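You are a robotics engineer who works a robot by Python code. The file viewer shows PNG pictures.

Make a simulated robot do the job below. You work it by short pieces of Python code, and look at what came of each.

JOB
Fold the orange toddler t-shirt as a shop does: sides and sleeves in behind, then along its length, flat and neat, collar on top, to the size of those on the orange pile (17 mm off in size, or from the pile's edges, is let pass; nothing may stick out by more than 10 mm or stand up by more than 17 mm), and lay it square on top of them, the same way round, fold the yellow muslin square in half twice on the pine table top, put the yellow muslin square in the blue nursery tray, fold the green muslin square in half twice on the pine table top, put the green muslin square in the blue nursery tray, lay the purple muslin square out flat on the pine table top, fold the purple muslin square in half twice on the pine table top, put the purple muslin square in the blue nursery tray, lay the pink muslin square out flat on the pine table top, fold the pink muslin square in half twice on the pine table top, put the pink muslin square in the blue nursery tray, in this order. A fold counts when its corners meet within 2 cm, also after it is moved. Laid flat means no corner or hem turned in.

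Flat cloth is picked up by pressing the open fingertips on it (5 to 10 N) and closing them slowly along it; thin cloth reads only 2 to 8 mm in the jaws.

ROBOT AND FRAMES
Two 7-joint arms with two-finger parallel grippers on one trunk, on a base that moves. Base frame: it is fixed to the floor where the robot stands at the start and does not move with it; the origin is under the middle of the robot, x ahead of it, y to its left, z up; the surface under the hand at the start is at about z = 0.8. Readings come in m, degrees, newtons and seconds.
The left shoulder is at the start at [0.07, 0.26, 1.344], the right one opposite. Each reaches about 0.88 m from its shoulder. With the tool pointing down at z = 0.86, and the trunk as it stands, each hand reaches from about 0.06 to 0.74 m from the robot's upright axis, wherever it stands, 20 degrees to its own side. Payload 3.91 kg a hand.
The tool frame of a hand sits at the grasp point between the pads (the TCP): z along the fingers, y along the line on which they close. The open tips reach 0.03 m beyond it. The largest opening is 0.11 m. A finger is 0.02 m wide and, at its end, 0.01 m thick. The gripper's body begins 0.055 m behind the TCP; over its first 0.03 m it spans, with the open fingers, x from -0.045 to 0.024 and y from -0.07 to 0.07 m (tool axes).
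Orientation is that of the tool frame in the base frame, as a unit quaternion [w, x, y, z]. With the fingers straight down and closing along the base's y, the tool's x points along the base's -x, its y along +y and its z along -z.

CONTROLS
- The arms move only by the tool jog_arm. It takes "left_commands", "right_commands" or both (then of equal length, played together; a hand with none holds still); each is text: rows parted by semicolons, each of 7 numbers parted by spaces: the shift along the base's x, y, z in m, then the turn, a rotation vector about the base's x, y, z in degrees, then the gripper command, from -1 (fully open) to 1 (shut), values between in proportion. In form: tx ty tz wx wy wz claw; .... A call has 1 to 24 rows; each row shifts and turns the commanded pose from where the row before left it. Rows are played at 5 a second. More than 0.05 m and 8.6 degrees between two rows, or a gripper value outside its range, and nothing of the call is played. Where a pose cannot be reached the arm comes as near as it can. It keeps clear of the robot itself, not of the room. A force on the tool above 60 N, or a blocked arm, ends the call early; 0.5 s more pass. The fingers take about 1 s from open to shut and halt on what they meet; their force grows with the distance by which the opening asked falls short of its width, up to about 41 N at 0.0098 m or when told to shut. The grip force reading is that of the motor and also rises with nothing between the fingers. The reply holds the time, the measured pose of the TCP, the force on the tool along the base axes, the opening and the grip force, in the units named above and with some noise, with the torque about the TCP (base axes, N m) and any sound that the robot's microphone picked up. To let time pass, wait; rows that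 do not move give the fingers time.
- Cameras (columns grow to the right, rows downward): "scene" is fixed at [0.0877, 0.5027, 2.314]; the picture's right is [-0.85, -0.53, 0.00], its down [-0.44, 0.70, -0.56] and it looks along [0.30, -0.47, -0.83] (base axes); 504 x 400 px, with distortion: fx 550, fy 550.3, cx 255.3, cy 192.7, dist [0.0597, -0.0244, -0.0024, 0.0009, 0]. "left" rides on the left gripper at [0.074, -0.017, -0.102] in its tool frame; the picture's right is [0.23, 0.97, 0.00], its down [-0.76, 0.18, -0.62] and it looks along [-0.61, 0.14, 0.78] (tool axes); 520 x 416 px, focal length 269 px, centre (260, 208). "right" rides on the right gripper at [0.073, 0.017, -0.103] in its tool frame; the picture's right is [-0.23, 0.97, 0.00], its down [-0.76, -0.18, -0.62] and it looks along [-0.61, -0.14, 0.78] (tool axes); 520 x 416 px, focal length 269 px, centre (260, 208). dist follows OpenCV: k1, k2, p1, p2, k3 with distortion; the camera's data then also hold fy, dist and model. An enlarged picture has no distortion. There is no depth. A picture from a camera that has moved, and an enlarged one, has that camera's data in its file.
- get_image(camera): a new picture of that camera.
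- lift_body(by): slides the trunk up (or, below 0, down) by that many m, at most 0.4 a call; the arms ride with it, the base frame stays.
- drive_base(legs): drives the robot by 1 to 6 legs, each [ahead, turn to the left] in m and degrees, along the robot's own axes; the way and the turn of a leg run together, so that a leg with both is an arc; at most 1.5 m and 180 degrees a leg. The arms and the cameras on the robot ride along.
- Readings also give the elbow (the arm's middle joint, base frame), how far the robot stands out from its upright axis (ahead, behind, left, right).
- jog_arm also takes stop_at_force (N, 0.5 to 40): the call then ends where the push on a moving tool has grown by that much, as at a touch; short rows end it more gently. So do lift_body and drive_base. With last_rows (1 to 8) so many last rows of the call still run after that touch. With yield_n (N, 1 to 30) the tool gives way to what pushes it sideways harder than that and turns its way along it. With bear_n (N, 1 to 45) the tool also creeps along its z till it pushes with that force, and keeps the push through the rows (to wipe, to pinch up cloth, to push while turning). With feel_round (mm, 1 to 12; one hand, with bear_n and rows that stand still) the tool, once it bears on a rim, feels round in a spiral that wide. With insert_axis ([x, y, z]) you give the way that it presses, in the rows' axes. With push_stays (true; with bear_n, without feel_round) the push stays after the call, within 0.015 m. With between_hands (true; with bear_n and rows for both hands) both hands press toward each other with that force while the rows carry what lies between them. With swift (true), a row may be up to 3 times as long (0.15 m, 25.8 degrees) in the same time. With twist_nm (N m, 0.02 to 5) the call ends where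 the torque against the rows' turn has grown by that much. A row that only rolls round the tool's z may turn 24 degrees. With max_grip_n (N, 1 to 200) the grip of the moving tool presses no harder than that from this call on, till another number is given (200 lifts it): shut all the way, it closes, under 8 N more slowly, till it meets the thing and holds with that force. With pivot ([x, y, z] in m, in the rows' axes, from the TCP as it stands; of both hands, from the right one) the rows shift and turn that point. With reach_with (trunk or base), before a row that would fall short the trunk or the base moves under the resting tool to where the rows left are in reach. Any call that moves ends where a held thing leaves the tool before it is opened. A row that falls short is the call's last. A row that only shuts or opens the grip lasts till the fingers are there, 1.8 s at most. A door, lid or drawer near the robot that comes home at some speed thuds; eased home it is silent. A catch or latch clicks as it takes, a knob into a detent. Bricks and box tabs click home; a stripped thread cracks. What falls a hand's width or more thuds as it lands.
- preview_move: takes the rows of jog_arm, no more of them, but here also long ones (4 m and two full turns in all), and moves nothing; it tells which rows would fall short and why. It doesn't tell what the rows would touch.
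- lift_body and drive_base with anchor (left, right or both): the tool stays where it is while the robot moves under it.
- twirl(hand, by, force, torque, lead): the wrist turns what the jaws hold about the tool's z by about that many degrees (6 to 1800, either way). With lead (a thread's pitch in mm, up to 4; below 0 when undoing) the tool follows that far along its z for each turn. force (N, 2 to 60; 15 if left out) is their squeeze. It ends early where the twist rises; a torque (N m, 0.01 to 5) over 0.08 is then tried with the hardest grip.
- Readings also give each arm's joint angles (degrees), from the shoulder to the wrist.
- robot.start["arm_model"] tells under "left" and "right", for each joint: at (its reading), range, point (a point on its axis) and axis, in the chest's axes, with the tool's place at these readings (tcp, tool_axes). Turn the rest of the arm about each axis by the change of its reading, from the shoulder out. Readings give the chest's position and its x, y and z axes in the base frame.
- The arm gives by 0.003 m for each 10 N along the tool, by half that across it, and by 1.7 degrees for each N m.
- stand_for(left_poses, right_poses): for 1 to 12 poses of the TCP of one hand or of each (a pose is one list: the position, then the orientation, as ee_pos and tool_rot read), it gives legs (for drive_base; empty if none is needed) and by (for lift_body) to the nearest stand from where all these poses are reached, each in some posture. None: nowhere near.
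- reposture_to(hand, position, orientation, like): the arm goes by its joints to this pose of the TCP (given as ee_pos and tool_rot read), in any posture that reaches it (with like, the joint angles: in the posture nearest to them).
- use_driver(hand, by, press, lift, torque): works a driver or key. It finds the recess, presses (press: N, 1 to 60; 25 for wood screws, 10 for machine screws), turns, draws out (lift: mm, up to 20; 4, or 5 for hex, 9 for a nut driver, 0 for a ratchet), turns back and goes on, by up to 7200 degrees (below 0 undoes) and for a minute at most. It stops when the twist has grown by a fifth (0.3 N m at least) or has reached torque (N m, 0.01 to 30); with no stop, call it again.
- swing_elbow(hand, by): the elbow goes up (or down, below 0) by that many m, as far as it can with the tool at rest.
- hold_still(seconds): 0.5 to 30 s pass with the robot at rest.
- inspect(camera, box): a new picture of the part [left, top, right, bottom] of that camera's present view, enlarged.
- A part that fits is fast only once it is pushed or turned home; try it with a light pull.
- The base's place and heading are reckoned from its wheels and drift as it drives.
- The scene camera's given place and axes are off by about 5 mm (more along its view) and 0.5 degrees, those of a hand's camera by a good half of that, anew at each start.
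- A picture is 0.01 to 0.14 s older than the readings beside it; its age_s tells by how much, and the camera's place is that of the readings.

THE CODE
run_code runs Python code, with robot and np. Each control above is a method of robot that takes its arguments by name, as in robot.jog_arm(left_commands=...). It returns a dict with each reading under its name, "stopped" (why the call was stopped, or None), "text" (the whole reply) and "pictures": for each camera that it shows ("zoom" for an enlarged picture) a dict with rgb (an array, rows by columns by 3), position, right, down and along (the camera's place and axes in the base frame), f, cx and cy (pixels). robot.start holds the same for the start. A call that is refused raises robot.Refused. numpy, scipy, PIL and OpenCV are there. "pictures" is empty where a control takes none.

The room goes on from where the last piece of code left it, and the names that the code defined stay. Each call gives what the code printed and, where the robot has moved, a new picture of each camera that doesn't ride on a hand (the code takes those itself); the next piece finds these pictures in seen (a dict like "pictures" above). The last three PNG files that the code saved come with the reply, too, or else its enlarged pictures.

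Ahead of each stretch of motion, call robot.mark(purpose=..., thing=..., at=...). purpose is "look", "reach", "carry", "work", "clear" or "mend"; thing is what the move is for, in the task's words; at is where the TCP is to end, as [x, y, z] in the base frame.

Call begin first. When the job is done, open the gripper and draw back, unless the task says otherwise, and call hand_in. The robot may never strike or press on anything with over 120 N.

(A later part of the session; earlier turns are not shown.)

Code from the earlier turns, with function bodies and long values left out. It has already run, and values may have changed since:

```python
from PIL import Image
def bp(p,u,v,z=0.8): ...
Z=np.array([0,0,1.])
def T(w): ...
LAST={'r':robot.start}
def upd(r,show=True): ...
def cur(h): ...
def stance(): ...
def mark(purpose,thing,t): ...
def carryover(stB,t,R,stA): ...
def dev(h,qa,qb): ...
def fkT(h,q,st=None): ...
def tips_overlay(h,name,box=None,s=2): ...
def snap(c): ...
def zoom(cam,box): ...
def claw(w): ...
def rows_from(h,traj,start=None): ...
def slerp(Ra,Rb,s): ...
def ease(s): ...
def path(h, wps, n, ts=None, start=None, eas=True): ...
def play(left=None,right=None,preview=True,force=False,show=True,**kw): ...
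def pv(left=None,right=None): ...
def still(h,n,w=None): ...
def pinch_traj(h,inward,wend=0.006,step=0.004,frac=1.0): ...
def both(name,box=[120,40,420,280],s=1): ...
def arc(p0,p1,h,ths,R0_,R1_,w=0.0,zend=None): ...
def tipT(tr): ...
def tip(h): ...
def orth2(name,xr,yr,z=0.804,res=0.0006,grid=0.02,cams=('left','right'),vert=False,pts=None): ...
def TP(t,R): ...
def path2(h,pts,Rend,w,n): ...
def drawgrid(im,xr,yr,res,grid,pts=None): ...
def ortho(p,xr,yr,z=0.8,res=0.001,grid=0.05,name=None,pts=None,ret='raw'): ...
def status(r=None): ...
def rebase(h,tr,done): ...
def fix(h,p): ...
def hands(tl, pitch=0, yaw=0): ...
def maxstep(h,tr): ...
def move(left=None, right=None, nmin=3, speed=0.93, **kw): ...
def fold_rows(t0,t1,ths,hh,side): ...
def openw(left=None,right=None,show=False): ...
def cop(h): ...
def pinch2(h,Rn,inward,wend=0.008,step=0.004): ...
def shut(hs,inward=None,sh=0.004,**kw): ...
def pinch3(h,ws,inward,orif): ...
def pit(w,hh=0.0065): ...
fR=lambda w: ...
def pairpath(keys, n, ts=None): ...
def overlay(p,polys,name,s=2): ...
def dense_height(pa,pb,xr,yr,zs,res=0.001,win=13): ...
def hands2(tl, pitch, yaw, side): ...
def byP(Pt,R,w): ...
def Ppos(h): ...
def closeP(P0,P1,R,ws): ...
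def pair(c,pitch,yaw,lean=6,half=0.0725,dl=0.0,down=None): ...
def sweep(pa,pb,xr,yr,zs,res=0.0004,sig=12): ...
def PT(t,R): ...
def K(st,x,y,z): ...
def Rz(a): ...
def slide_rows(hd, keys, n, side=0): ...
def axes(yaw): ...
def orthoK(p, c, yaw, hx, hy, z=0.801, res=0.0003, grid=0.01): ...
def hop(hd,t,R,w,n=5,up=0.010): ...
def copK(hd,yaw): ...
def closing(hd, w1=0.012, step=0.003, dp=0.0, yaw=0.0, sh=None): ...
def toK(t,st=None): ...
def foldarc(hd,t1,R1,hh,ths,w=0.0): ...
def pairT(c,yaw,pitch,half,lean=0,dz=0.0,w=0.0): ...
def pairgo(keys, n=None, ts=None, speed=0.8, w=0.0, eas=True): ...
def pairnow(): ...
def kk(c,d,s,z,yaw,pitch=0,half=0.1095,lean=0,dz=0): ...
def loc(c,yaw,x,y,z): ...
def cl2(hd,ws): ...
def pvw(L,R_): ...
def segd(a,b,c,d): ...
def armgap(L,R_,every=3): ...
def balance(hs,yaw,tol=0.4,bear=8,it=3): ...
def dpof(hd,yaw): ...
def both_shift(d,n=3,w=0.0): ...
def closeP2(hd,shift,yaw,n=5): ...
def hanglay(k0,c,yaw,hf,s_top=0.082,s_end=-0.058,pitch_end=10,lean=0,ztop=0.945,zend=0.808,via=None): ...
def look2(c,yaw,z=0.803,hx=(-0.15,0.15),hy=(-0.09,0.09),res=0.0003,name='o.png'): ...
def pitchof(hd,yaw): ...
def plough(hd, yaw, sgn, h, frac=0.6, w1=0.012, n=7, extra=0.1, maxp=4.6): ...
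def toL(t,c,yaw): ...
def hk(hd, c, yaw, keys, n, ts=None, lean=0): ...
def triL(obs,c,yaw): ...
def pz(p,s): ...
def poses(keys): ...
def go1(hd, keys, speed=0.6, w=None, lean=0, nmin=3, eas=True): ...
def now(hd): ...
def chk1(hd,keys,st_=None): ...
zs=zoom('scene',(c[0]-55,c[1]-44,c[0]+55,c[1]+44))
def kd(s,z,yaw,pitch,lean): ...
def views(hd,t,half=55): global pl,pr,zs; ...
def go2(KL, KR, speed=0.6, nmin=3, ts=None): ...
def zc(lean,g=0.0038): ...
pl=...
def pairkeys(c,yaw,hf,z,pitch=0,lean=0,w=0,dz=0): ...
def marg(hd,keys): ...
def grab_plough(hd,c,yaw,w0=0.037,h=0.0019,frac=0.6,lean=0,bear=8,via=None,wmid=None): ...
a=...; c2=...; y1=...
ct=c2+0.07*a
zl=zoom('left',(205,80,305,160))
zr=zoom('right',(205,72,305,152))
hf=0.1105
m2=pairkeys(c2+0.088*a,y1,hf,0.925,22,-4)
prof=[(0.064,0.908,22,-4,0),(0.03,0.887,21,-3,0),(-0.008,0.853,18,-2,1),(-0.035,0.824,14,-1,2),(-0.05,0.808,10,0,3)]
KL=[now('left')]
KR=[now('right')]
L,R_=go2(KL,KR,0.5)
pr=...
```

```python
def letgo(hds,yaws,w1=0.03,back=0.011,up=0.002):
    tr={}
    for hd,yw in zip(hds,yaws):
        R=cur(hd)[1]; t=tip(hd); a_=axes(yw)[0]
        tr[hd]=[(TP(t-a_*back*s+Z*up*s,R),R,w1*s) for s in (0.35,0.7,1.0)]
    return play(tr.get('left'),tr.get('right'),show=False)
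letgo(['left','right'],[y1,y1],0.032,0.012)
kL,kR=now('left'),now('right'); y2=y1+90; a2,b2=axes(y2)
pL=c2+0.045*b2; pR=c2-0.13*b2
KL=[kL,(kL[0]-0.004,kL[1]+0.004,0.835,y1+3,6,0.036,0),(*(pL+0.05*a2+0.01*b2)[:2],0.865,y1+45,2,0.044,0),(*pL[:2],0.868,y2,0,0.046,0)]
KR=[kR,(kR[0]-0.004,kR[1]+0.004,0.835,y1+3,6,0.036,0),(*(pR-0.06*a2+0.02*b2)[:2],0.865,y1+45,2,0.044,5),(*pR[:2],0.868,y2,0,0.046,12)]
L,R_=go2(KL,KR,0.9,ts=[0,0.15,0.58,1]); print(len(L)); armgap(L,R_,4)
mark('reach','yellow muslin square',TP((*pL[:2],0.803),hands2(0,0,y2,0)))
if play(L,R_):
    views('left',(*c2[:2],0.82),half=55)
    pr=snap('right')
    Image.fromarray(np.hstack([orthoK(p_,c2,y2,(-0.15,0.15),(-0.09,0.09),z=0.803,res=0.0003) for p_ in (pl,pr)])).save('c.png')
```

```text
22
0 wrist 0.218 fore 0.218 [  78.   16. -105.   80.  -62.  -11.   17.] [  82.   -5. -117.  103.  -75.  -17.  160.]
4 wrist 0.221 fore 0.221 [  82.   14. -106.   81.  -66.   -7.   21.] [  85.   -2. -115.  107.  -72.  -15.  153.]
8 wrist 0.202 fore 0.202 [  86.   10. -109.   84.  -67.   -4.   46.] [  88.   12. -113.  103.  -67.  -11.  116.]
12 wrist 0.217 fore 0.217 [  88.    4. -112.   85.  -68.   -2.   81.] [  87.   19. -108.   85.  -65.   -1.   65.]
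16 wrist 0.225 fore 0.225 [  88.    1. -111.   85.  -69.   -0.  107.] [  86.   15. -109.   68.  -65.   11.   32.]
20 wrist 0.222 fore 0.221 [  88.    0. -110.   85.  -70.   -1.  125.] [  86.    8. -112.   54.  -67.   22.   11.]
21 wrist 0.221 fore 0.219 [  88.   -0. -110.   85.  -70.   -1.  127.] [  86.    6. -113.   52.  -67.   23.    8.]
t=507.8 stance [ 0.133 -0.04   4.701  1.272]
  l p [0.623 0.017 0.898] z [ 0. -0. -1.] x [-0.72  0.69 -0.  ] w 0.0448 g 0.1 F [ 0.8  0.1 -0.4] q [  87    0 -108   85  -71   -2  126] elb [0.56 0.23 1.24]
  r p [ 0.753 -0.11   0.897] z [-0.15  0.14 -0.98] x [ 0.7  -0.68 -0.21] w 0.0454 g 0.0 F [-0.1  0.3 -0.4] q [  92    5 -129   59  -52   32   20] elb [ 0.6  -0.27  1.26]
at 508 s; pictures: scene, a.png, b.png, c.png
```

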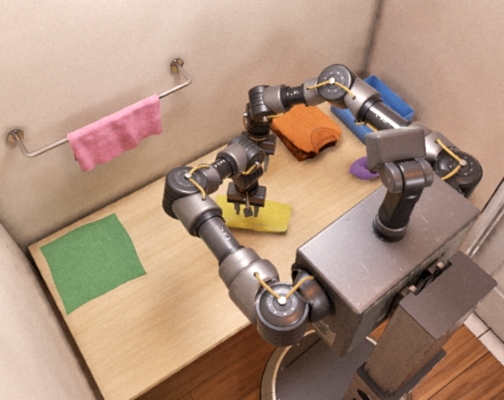

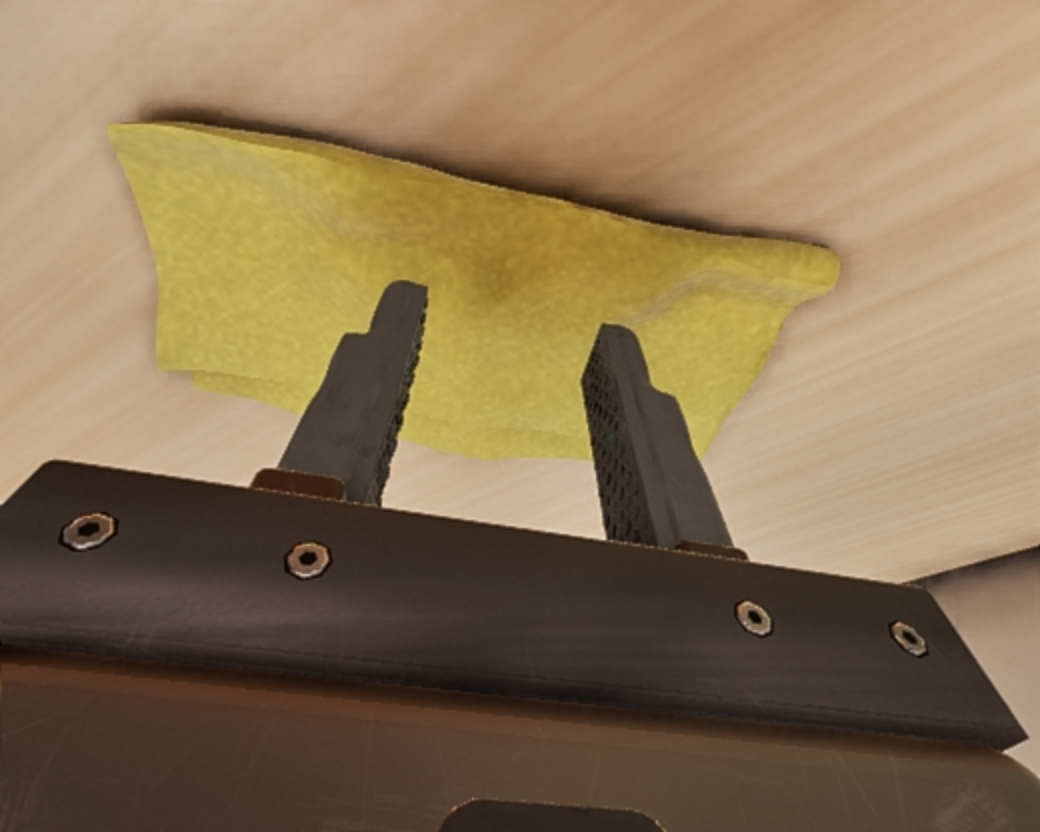

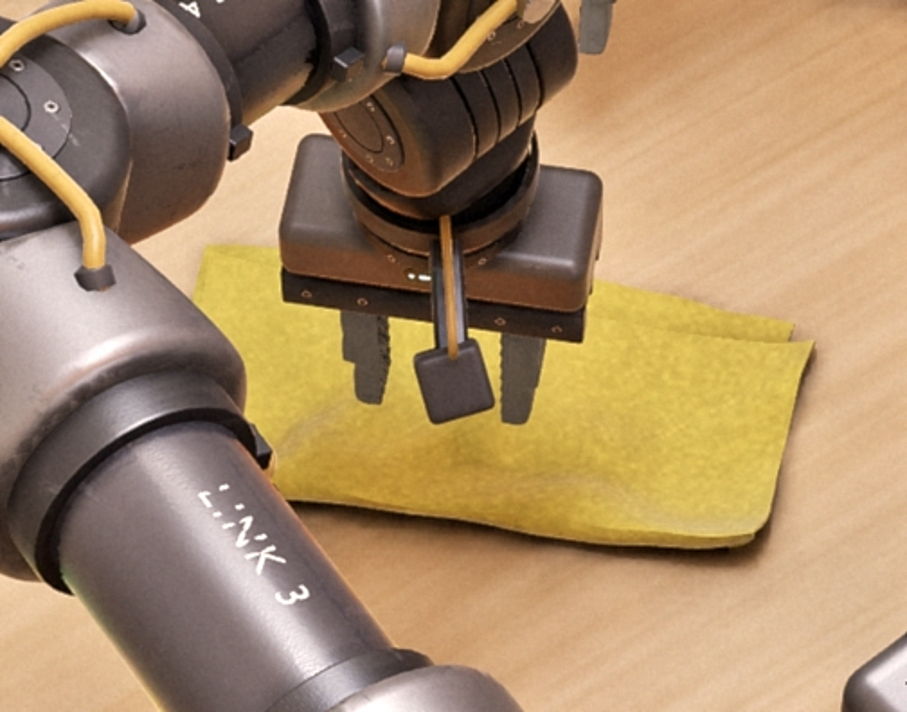

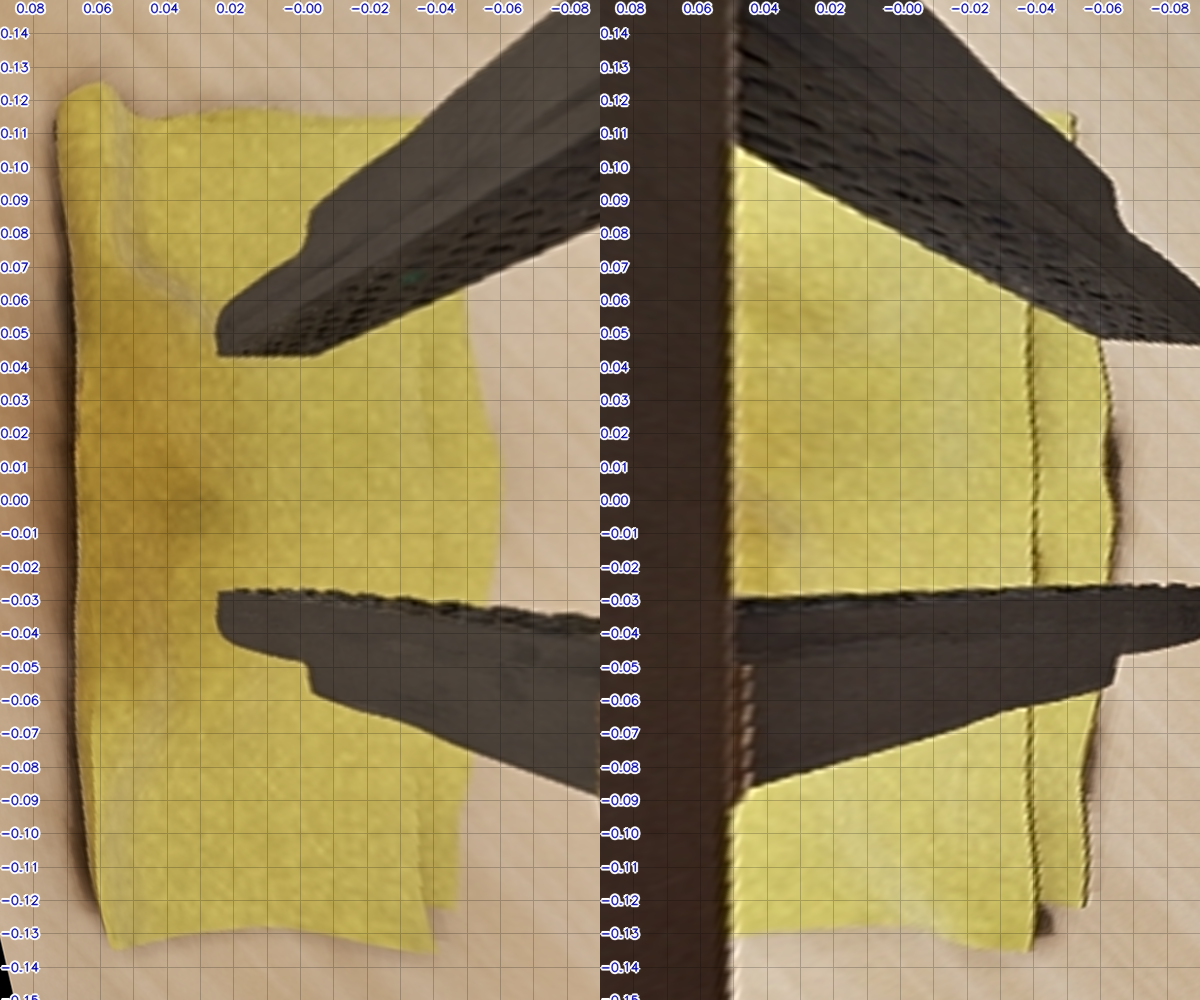

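```python
def kk1(c,yaw,x,y,z,pitch=0,w=0,lean=0,dy=0): return (*loc(c,yaw,x,y,z),yaw+dy,pitch,w,lean)
kL,kR=now('left'),now('right')
mark('mend','yellow muslin square',TP(loc(c2,y2,-0.05,-0.04,0.806),hands2(25,0,y2,1)))
KL=[kL,kk1(c2,y2,-0.04,0.072,0.835,0,0.085,15),kk1(c2,y2,-0.05,0.073,0.818,0,0.09,20),kk1(c2,y2,-0.05,0.0675,0.8085,0,0.09,20)]
KR=[kR,kk1(c2,y2,-0.03,-0.04,0.855,0,0.085,22),kk1(c2,y2,-0.045,0.01,0.845,0,0.09,28),kk1(c2,y2,-0.05,0.034,0.835,0,0.09,30)]
L,R_=go2(KL,KR,0.75); print(len(L)); armgap(L,R_,4)
if play(L,R_,show=False):
    play(still('left',4),None,bear_n=10,show=False)
    print(toL(tip('left'),c2,y2),T(LAST['r']['left_ft_force']).round(1),copK('left',y2))
    views('left',(*c2[:2],0.82),half=55)
    pr=snap('right'); Image.fromarray(pr['rgb']).resize((1040,832),Image.BICUBIC).save('c.png')
```

```text
6
0 wrist 0.233 fore 0.232 [  86.    3. -108.   92.  -69.   -7.  130.] [  88.    8. -117.   59.  -62.   25.   14.]
4 wrist 0.236 fore 0.236 [  69.   12. -100.  106.  -64.  -37.  126.] [  78.   14. -104.   78.  -60.   18.   24.]
5 wrist 0.219 fore 0.219 [ 67.  12. -99. 104. -64. -37. 124.] [  76.   14. -103.   79.  -60.   17.   25.]
[-0.051  0.066  0.803] [0.9 0.5 0.9] [-0.123  0.057]
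at 511 s; pictures: scene, a.png, b.png, c.png
```

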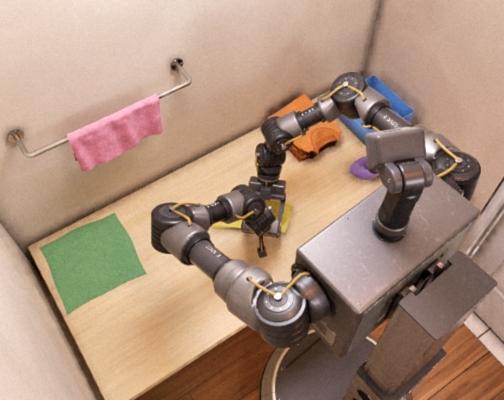

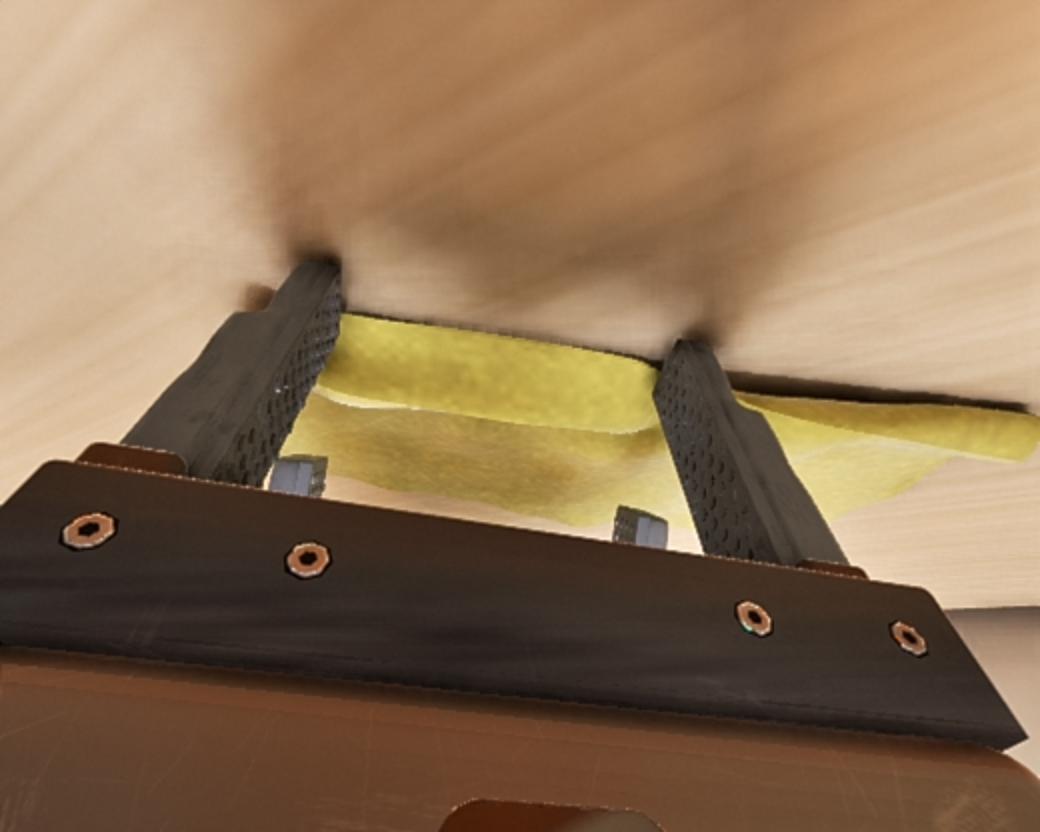

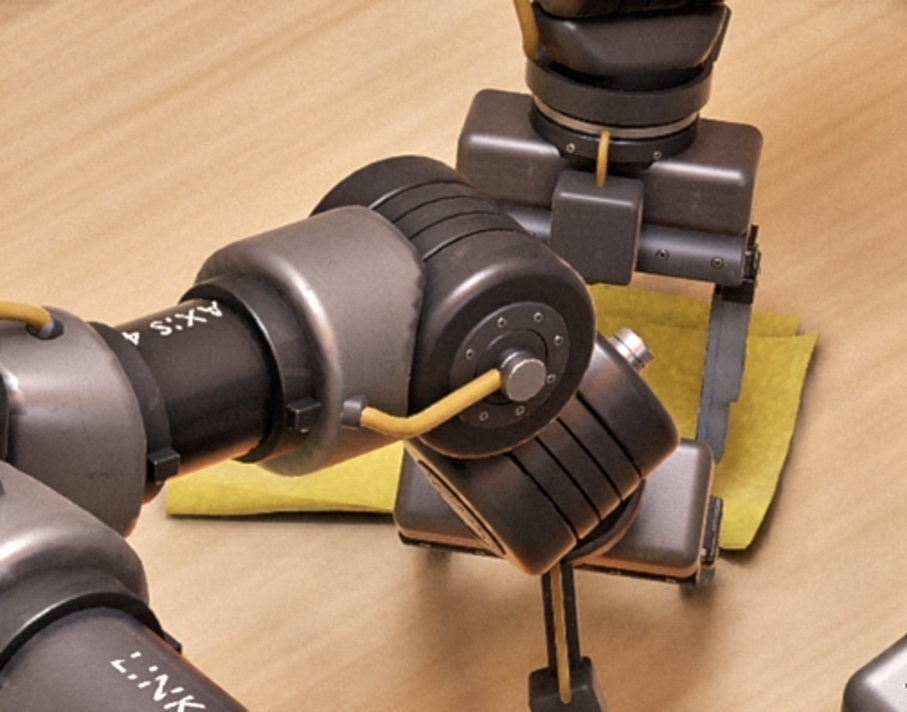

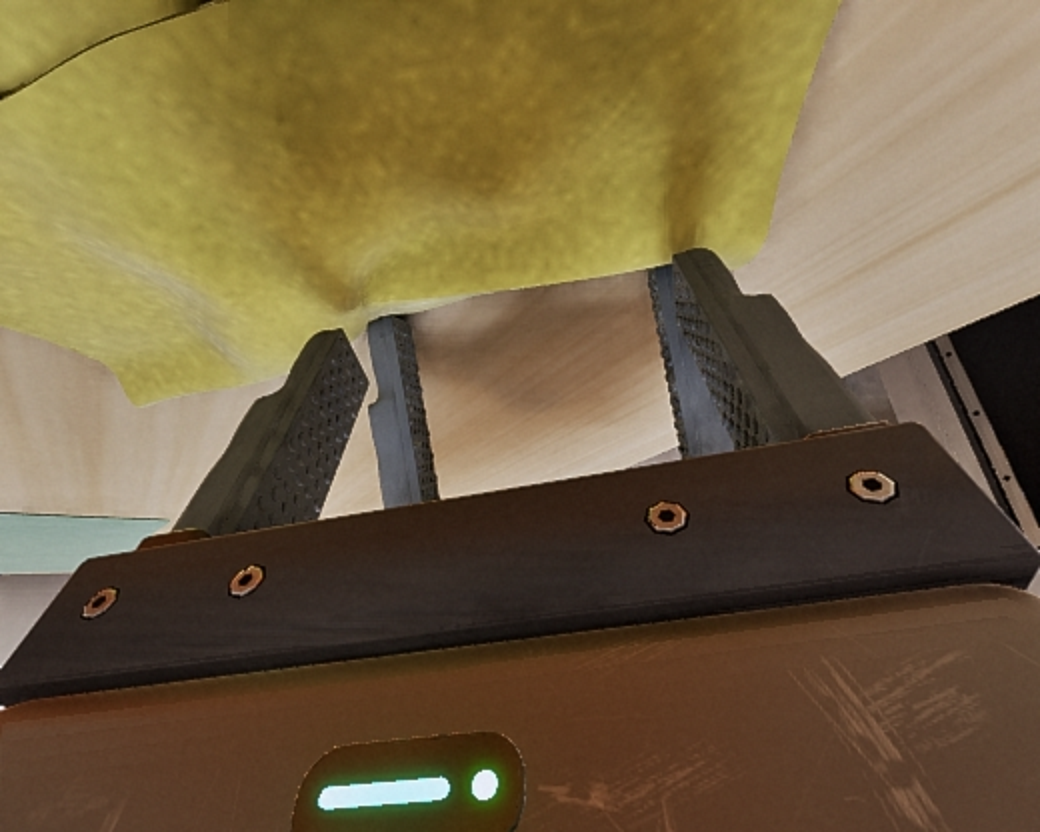

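```python
kR=now('right')
tr=go1('right',[kR,kk1(c2,y2,-0.05,-0.03,0.832,0,0.09,22),kk1(c2,y2,-0.05,-0.072,0.822,0,0.09,15)],speed=0.7)
play(None,tr,show=False)
views('right',(*c2[:2],0.82),half=55)
Image.fromarray(orthoK(pr,c2,y2,(-0.16,0.10),(-0.11,0.07),z=0.802,res=0.00028)).save('c.png')
```

```text
at 512 s; pictures: scene, a.png, b.png, c.png
```

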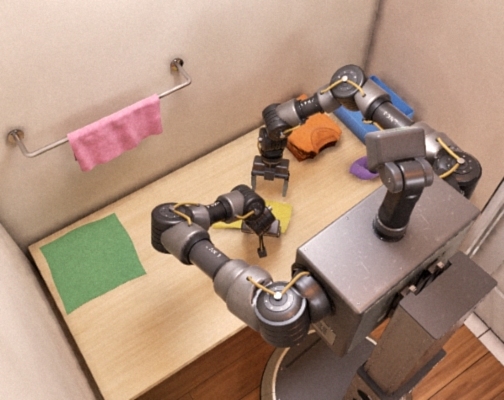

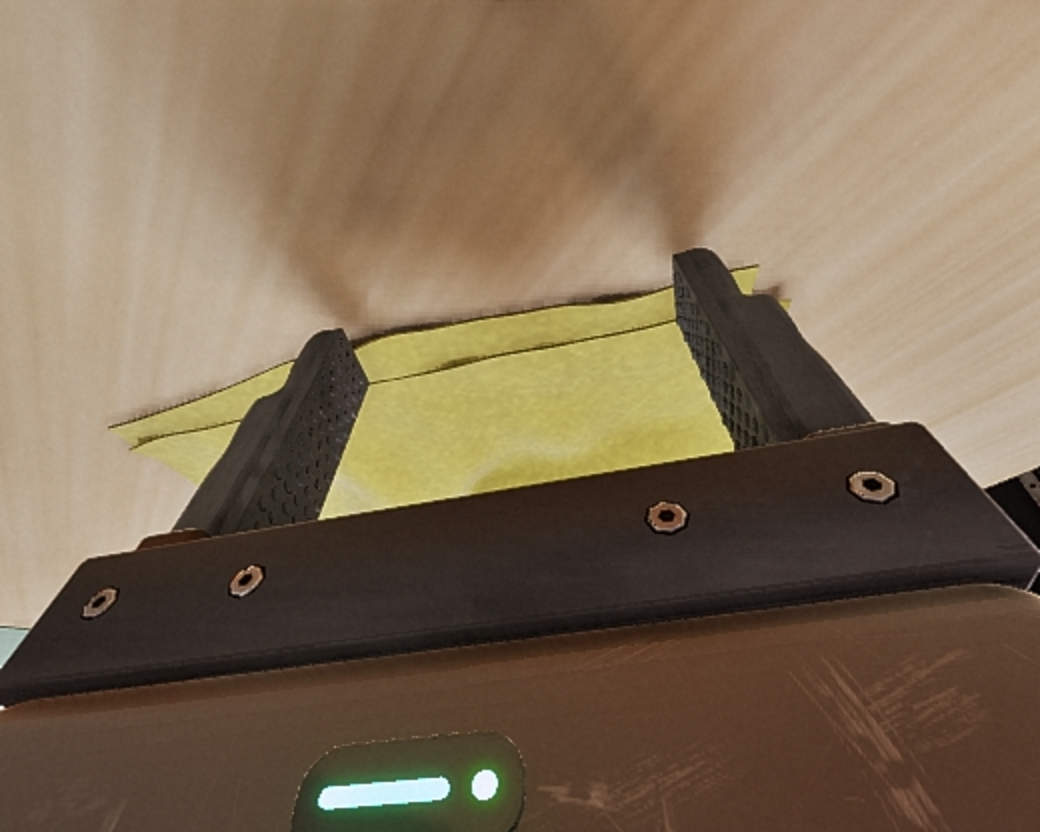

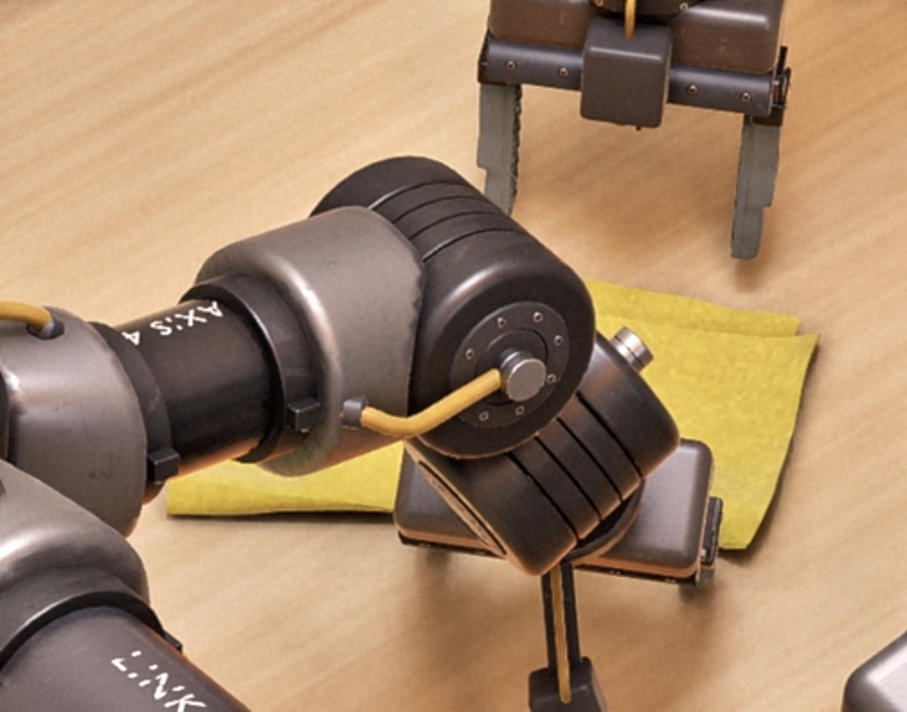

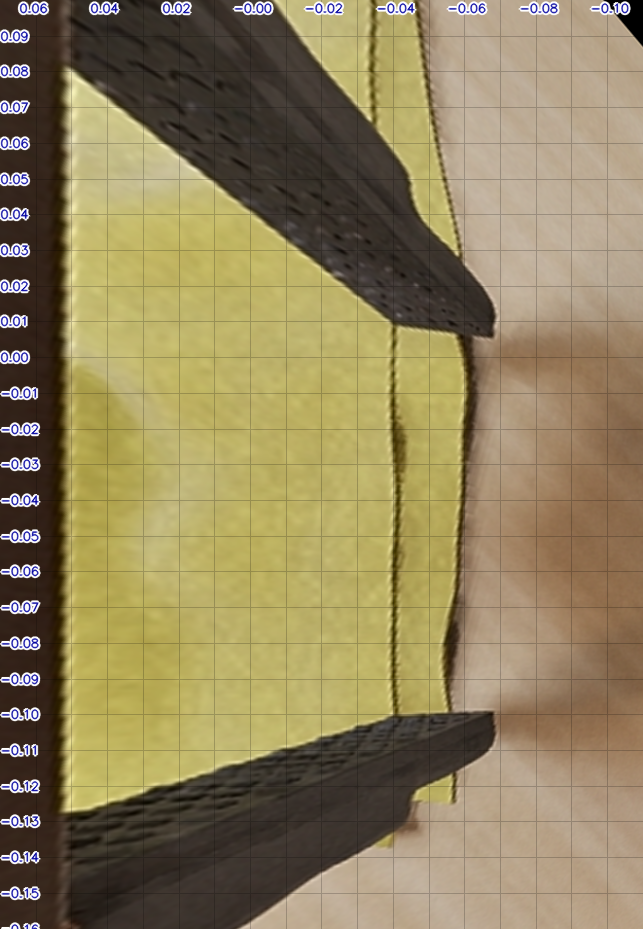

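```python
kL,kR=now('left'),now('right')
KL=[kL,kk1(c2,y2,-0.045,0.080,0.811,0,0.10,12),kk1(c2,y2,-0.015,0.084,0.811,0,0.106,-2),kk1(c2,y2,-0.007,0.082,0.8055,0,0.106,-10)]
KR=[kR,kk1(c2,y2,-0.04,-0.068,0.82,0,0.09,20),kk1(c2,y2,-0.018,-0.062,0.814,0,0.09,27),kk1(c2,y2,-0.015,-0.0605,0.8085,0,0.09,29,dy=1)]
L,R_=go2(KL,KR,0.75); print(len(L))
if play(L,R_,show=False):
    play(None,still('right',4),bear_n=6,show=False)
    print(toL(tip('right'),c2,y2),T(LAST['r']['right_ft_force']).round(1),copK('right',y2))
    pr=snap('right'); Image.fromarray(pr['rgb']).resize((1040,832),Image.BICUBIC).save('c.png')
    pl=snap('left'); Image.fromarray(pl['rgb']).resize((1040,832),Image.BICUBIC).save('a.png')
```

```text
6
[-0.015 -0.058  0.805] [ 1.5 -2.6  7.4] [ 0.005 -0.009]
at 515 s; pictures: scene, c.png, a.png
```

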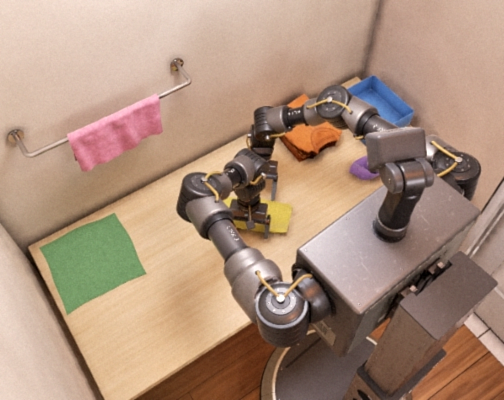

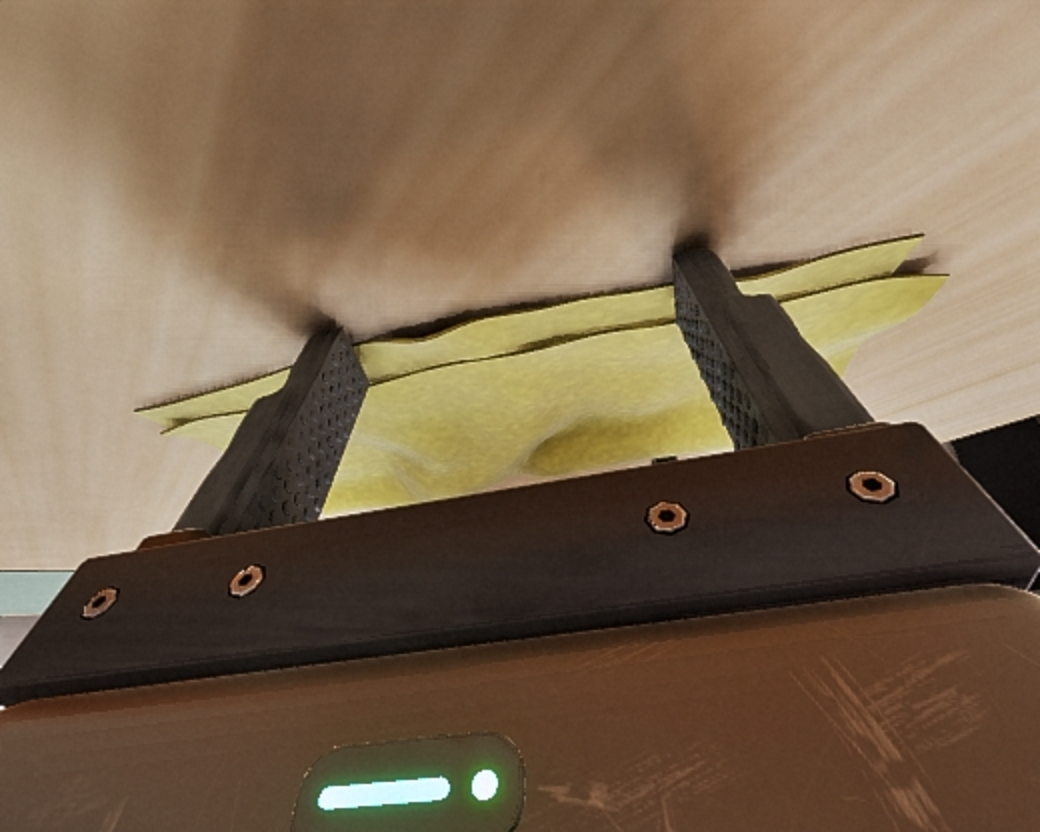

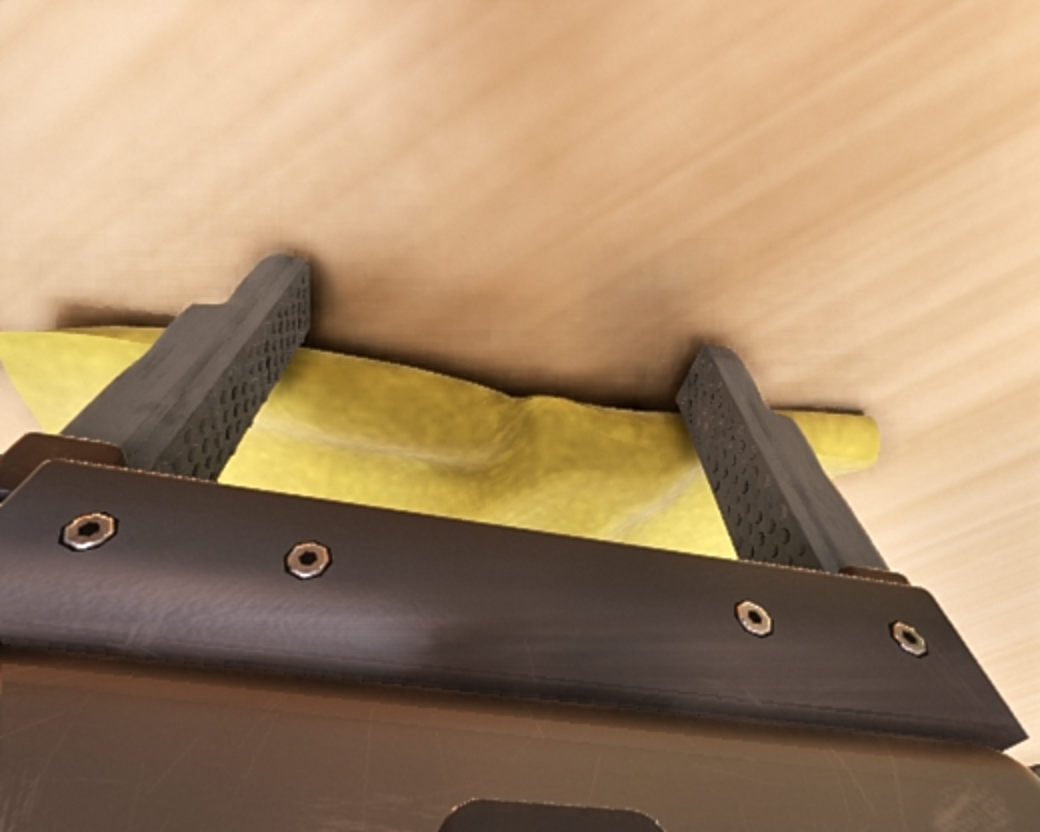

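```python
kL=now('left')
def zl_(lean,g=0.0035): return 0.80+g+0.01*abs(np.sin(np.radians(lean)))
keys=[kL,kk1(c2,y2,-0.007,0.055,zl_(-9),0,0.106,-9),kk1(c2,y2,-0.007,0.025,zl_(-2),0,0.106,-2),kk1(c2,y2,-0.007,0.002,zl_(6),0,0.106,6)]
tr=go1('left',keys,speed=0.35); print(len(tr)); armgap(tr,still('right',len(tr)),4)
if play(tr,None):
    views('left',(*c2[:2],0.82),half=55)
    pr=snap('right'); Image.fromarray(pr['rgb']).resize((1040,832),Image.BICUBIC).save('c.png')
```

```text
12
0 wrist 0.206 fore 0.203 [  81.   -5. -115.   75.  -73.    3.  122.] [  78.    5. -117.   48.  -57.   38.    8.]
4 wrist 0.182 fore 0.179 [  80.   -8. -113.   67.  -73.    3.  118.] [  77.    4. -113.   45.  -62.   35.    3.]
8 wrist 0.186 fore 0.182 [  77.   -4. -106.   70.  -70.   -8.  115.] [  77.    4. -113.   45.  -62.   35.    3.]
11 wrist 0.191 fore 0.187 [  75.   -2. -102.   72.  -69.  -13.  114.] [  77.    4. -113.   45.  -62.   35.    3.]
t=517.7 stance [ 0.132 -0.04   4.695  1.272]
  l p [ 0.647 -0.016  0.835] z [ 0.07 -0.07 -0.99] x [-0.72  0.69 -0.1 ] w 0.1043 g 0.0 F [ 0.5  0.3 -0.5] q [  81   -4 -115   74  -60   -5  120] elb [0.55 0.2  1.2 ]
  r p [ 0.697 -0.076  0.832] z [-0.35  0.32 -0.88] x [ 0.65 -0.59 -0.48] w 0.0889 g 0.0 F [ 1.8 -2.7  6.8] q [  81    5 -125   52  -48   41   15] elb [ 0.59 -0.27  1.2 ]
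at 518 s; pictures: scene, a.png, b.png, c.png
```

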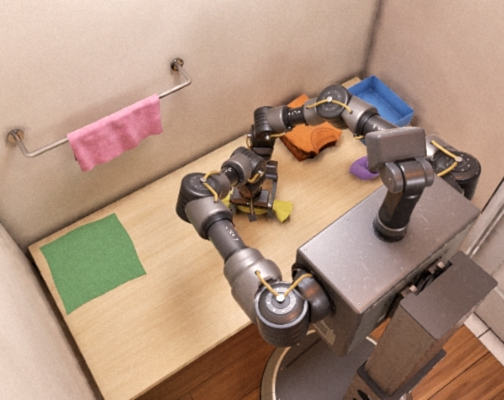

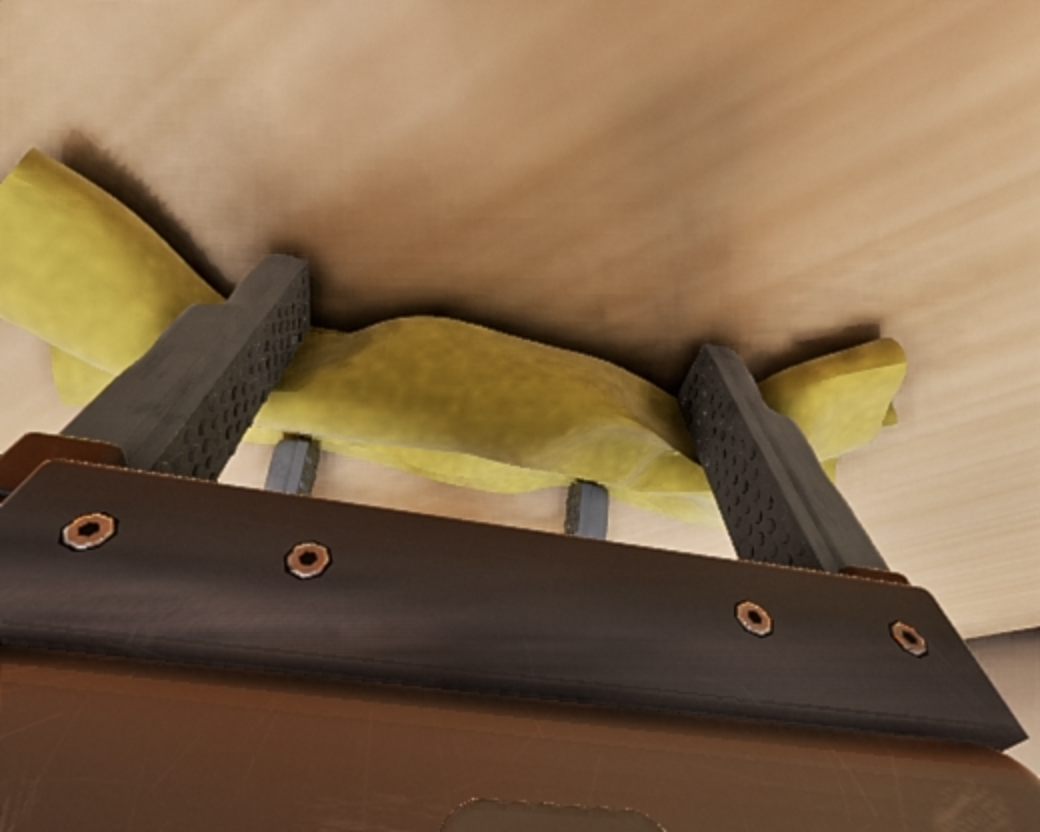

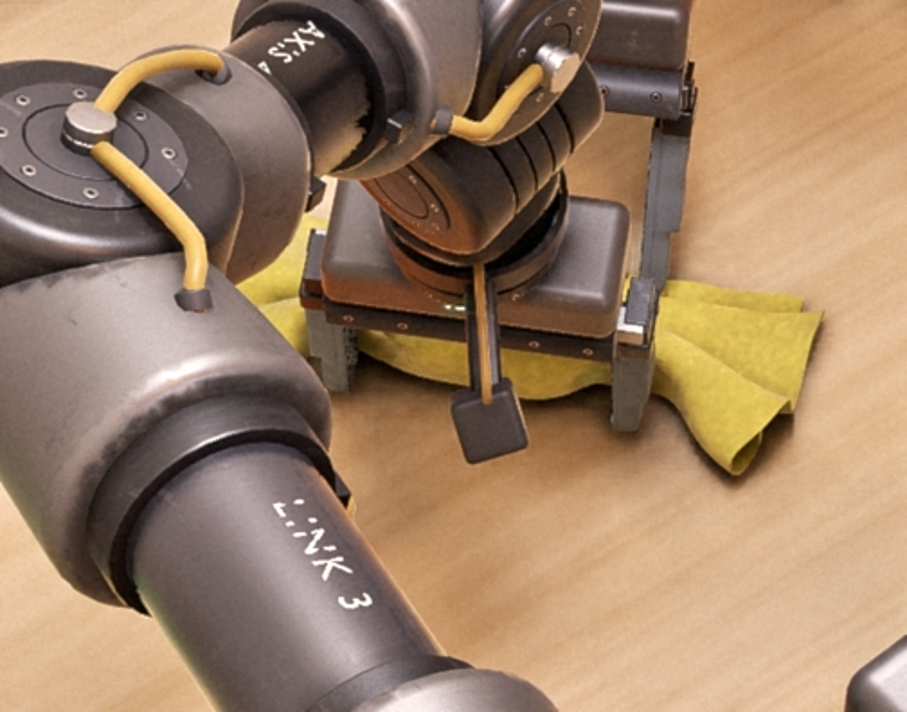

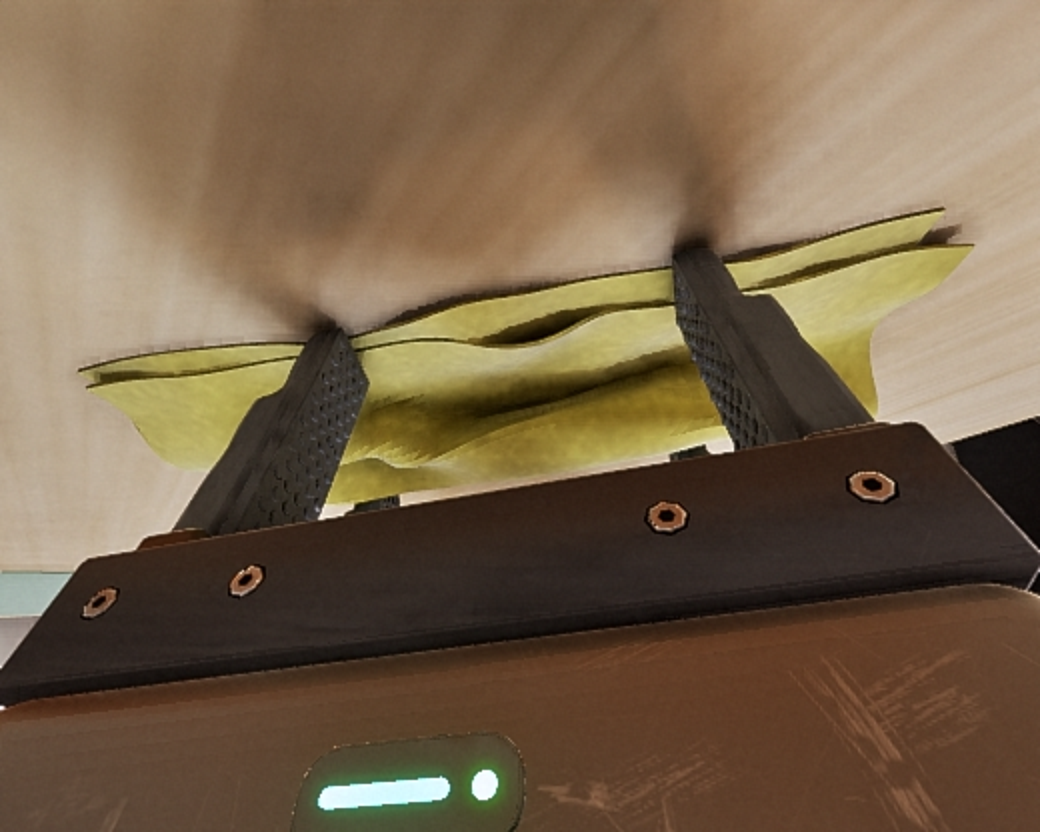

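```python
Image.fromarray(np.hstack([orthoK(pr,c2,y2,(-0.16,0.14),(-0.09,0.03),z=0.802,res=0.0003),orthoK(zs,c2,y2,(-0.16,0.14),(-0.09,0.07),z=0.802,res=0.0003)])).save('c.png')
```

```text
at 518 s; pictures: c.png
```

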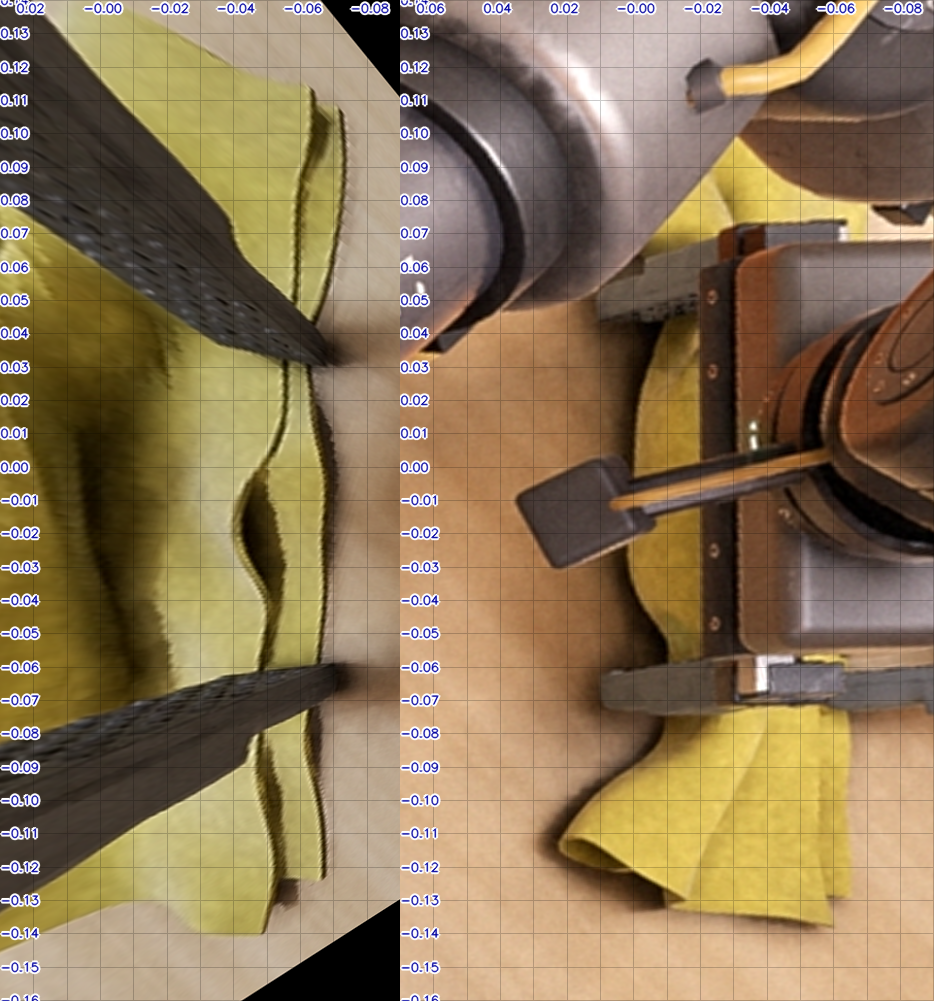

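```python
p,R=cur('right'); tr=[(p-a2*0.0018*i,R,0.09+0.0036*i) for i in range(1,5)]
play(None,tr,bear_n=6,show=False)
kL=now('left')
tr=go1('left',[kL,kk1(c2,y2,-0.007,0.028,0.808,0,0.106,10),kk1(c2,y2,-0.007,0.045,0.83,0,0.106,16),kk1(c2,y2,-0.007,0.03,0.848,0,0.106,20)],speed=0.6)
play(tr,None)
views('left',(*c2[:2],0.82),half=55); pr=snap('right')
Image.fromarray(np.hstack([orthoK(pr,c2,y2,(-0.16,0.14),(-0.09,0.03),z=0.802,res=0.0003),orthoK(pl,c2,y2,(-0.16,0.14),(-0.09,0.09),z=0.802,res=0.0003)])).save('c.png')
```

```text
t=520.1 stance [ 0.132 -0.04   4.695  1.271]
  l p [0.621 0.008 0.876] z [ 0.25 -0.24 -0.94] x [-0.68  0.65 -0.34] w 0.1043 g 0.0 F [ 0.6  0.2 -0.5] q [  84    9 -112  100  -52  -23  127] elb [0.55 0.29 1.22]
  r p [ 0.692 -0.08   0.832] z [-0.35  0.33 -0.88] x [ 0.65 -0.59 -0.48] w 0.1047 g 0.1 F [2.  0.8 5. ] q [  81    6 -124   55  -48   40   16] elb [ 0.6  -0.28  1.2 ]
at 520 s; pictures: scene, a.png, b.png, c.png
```

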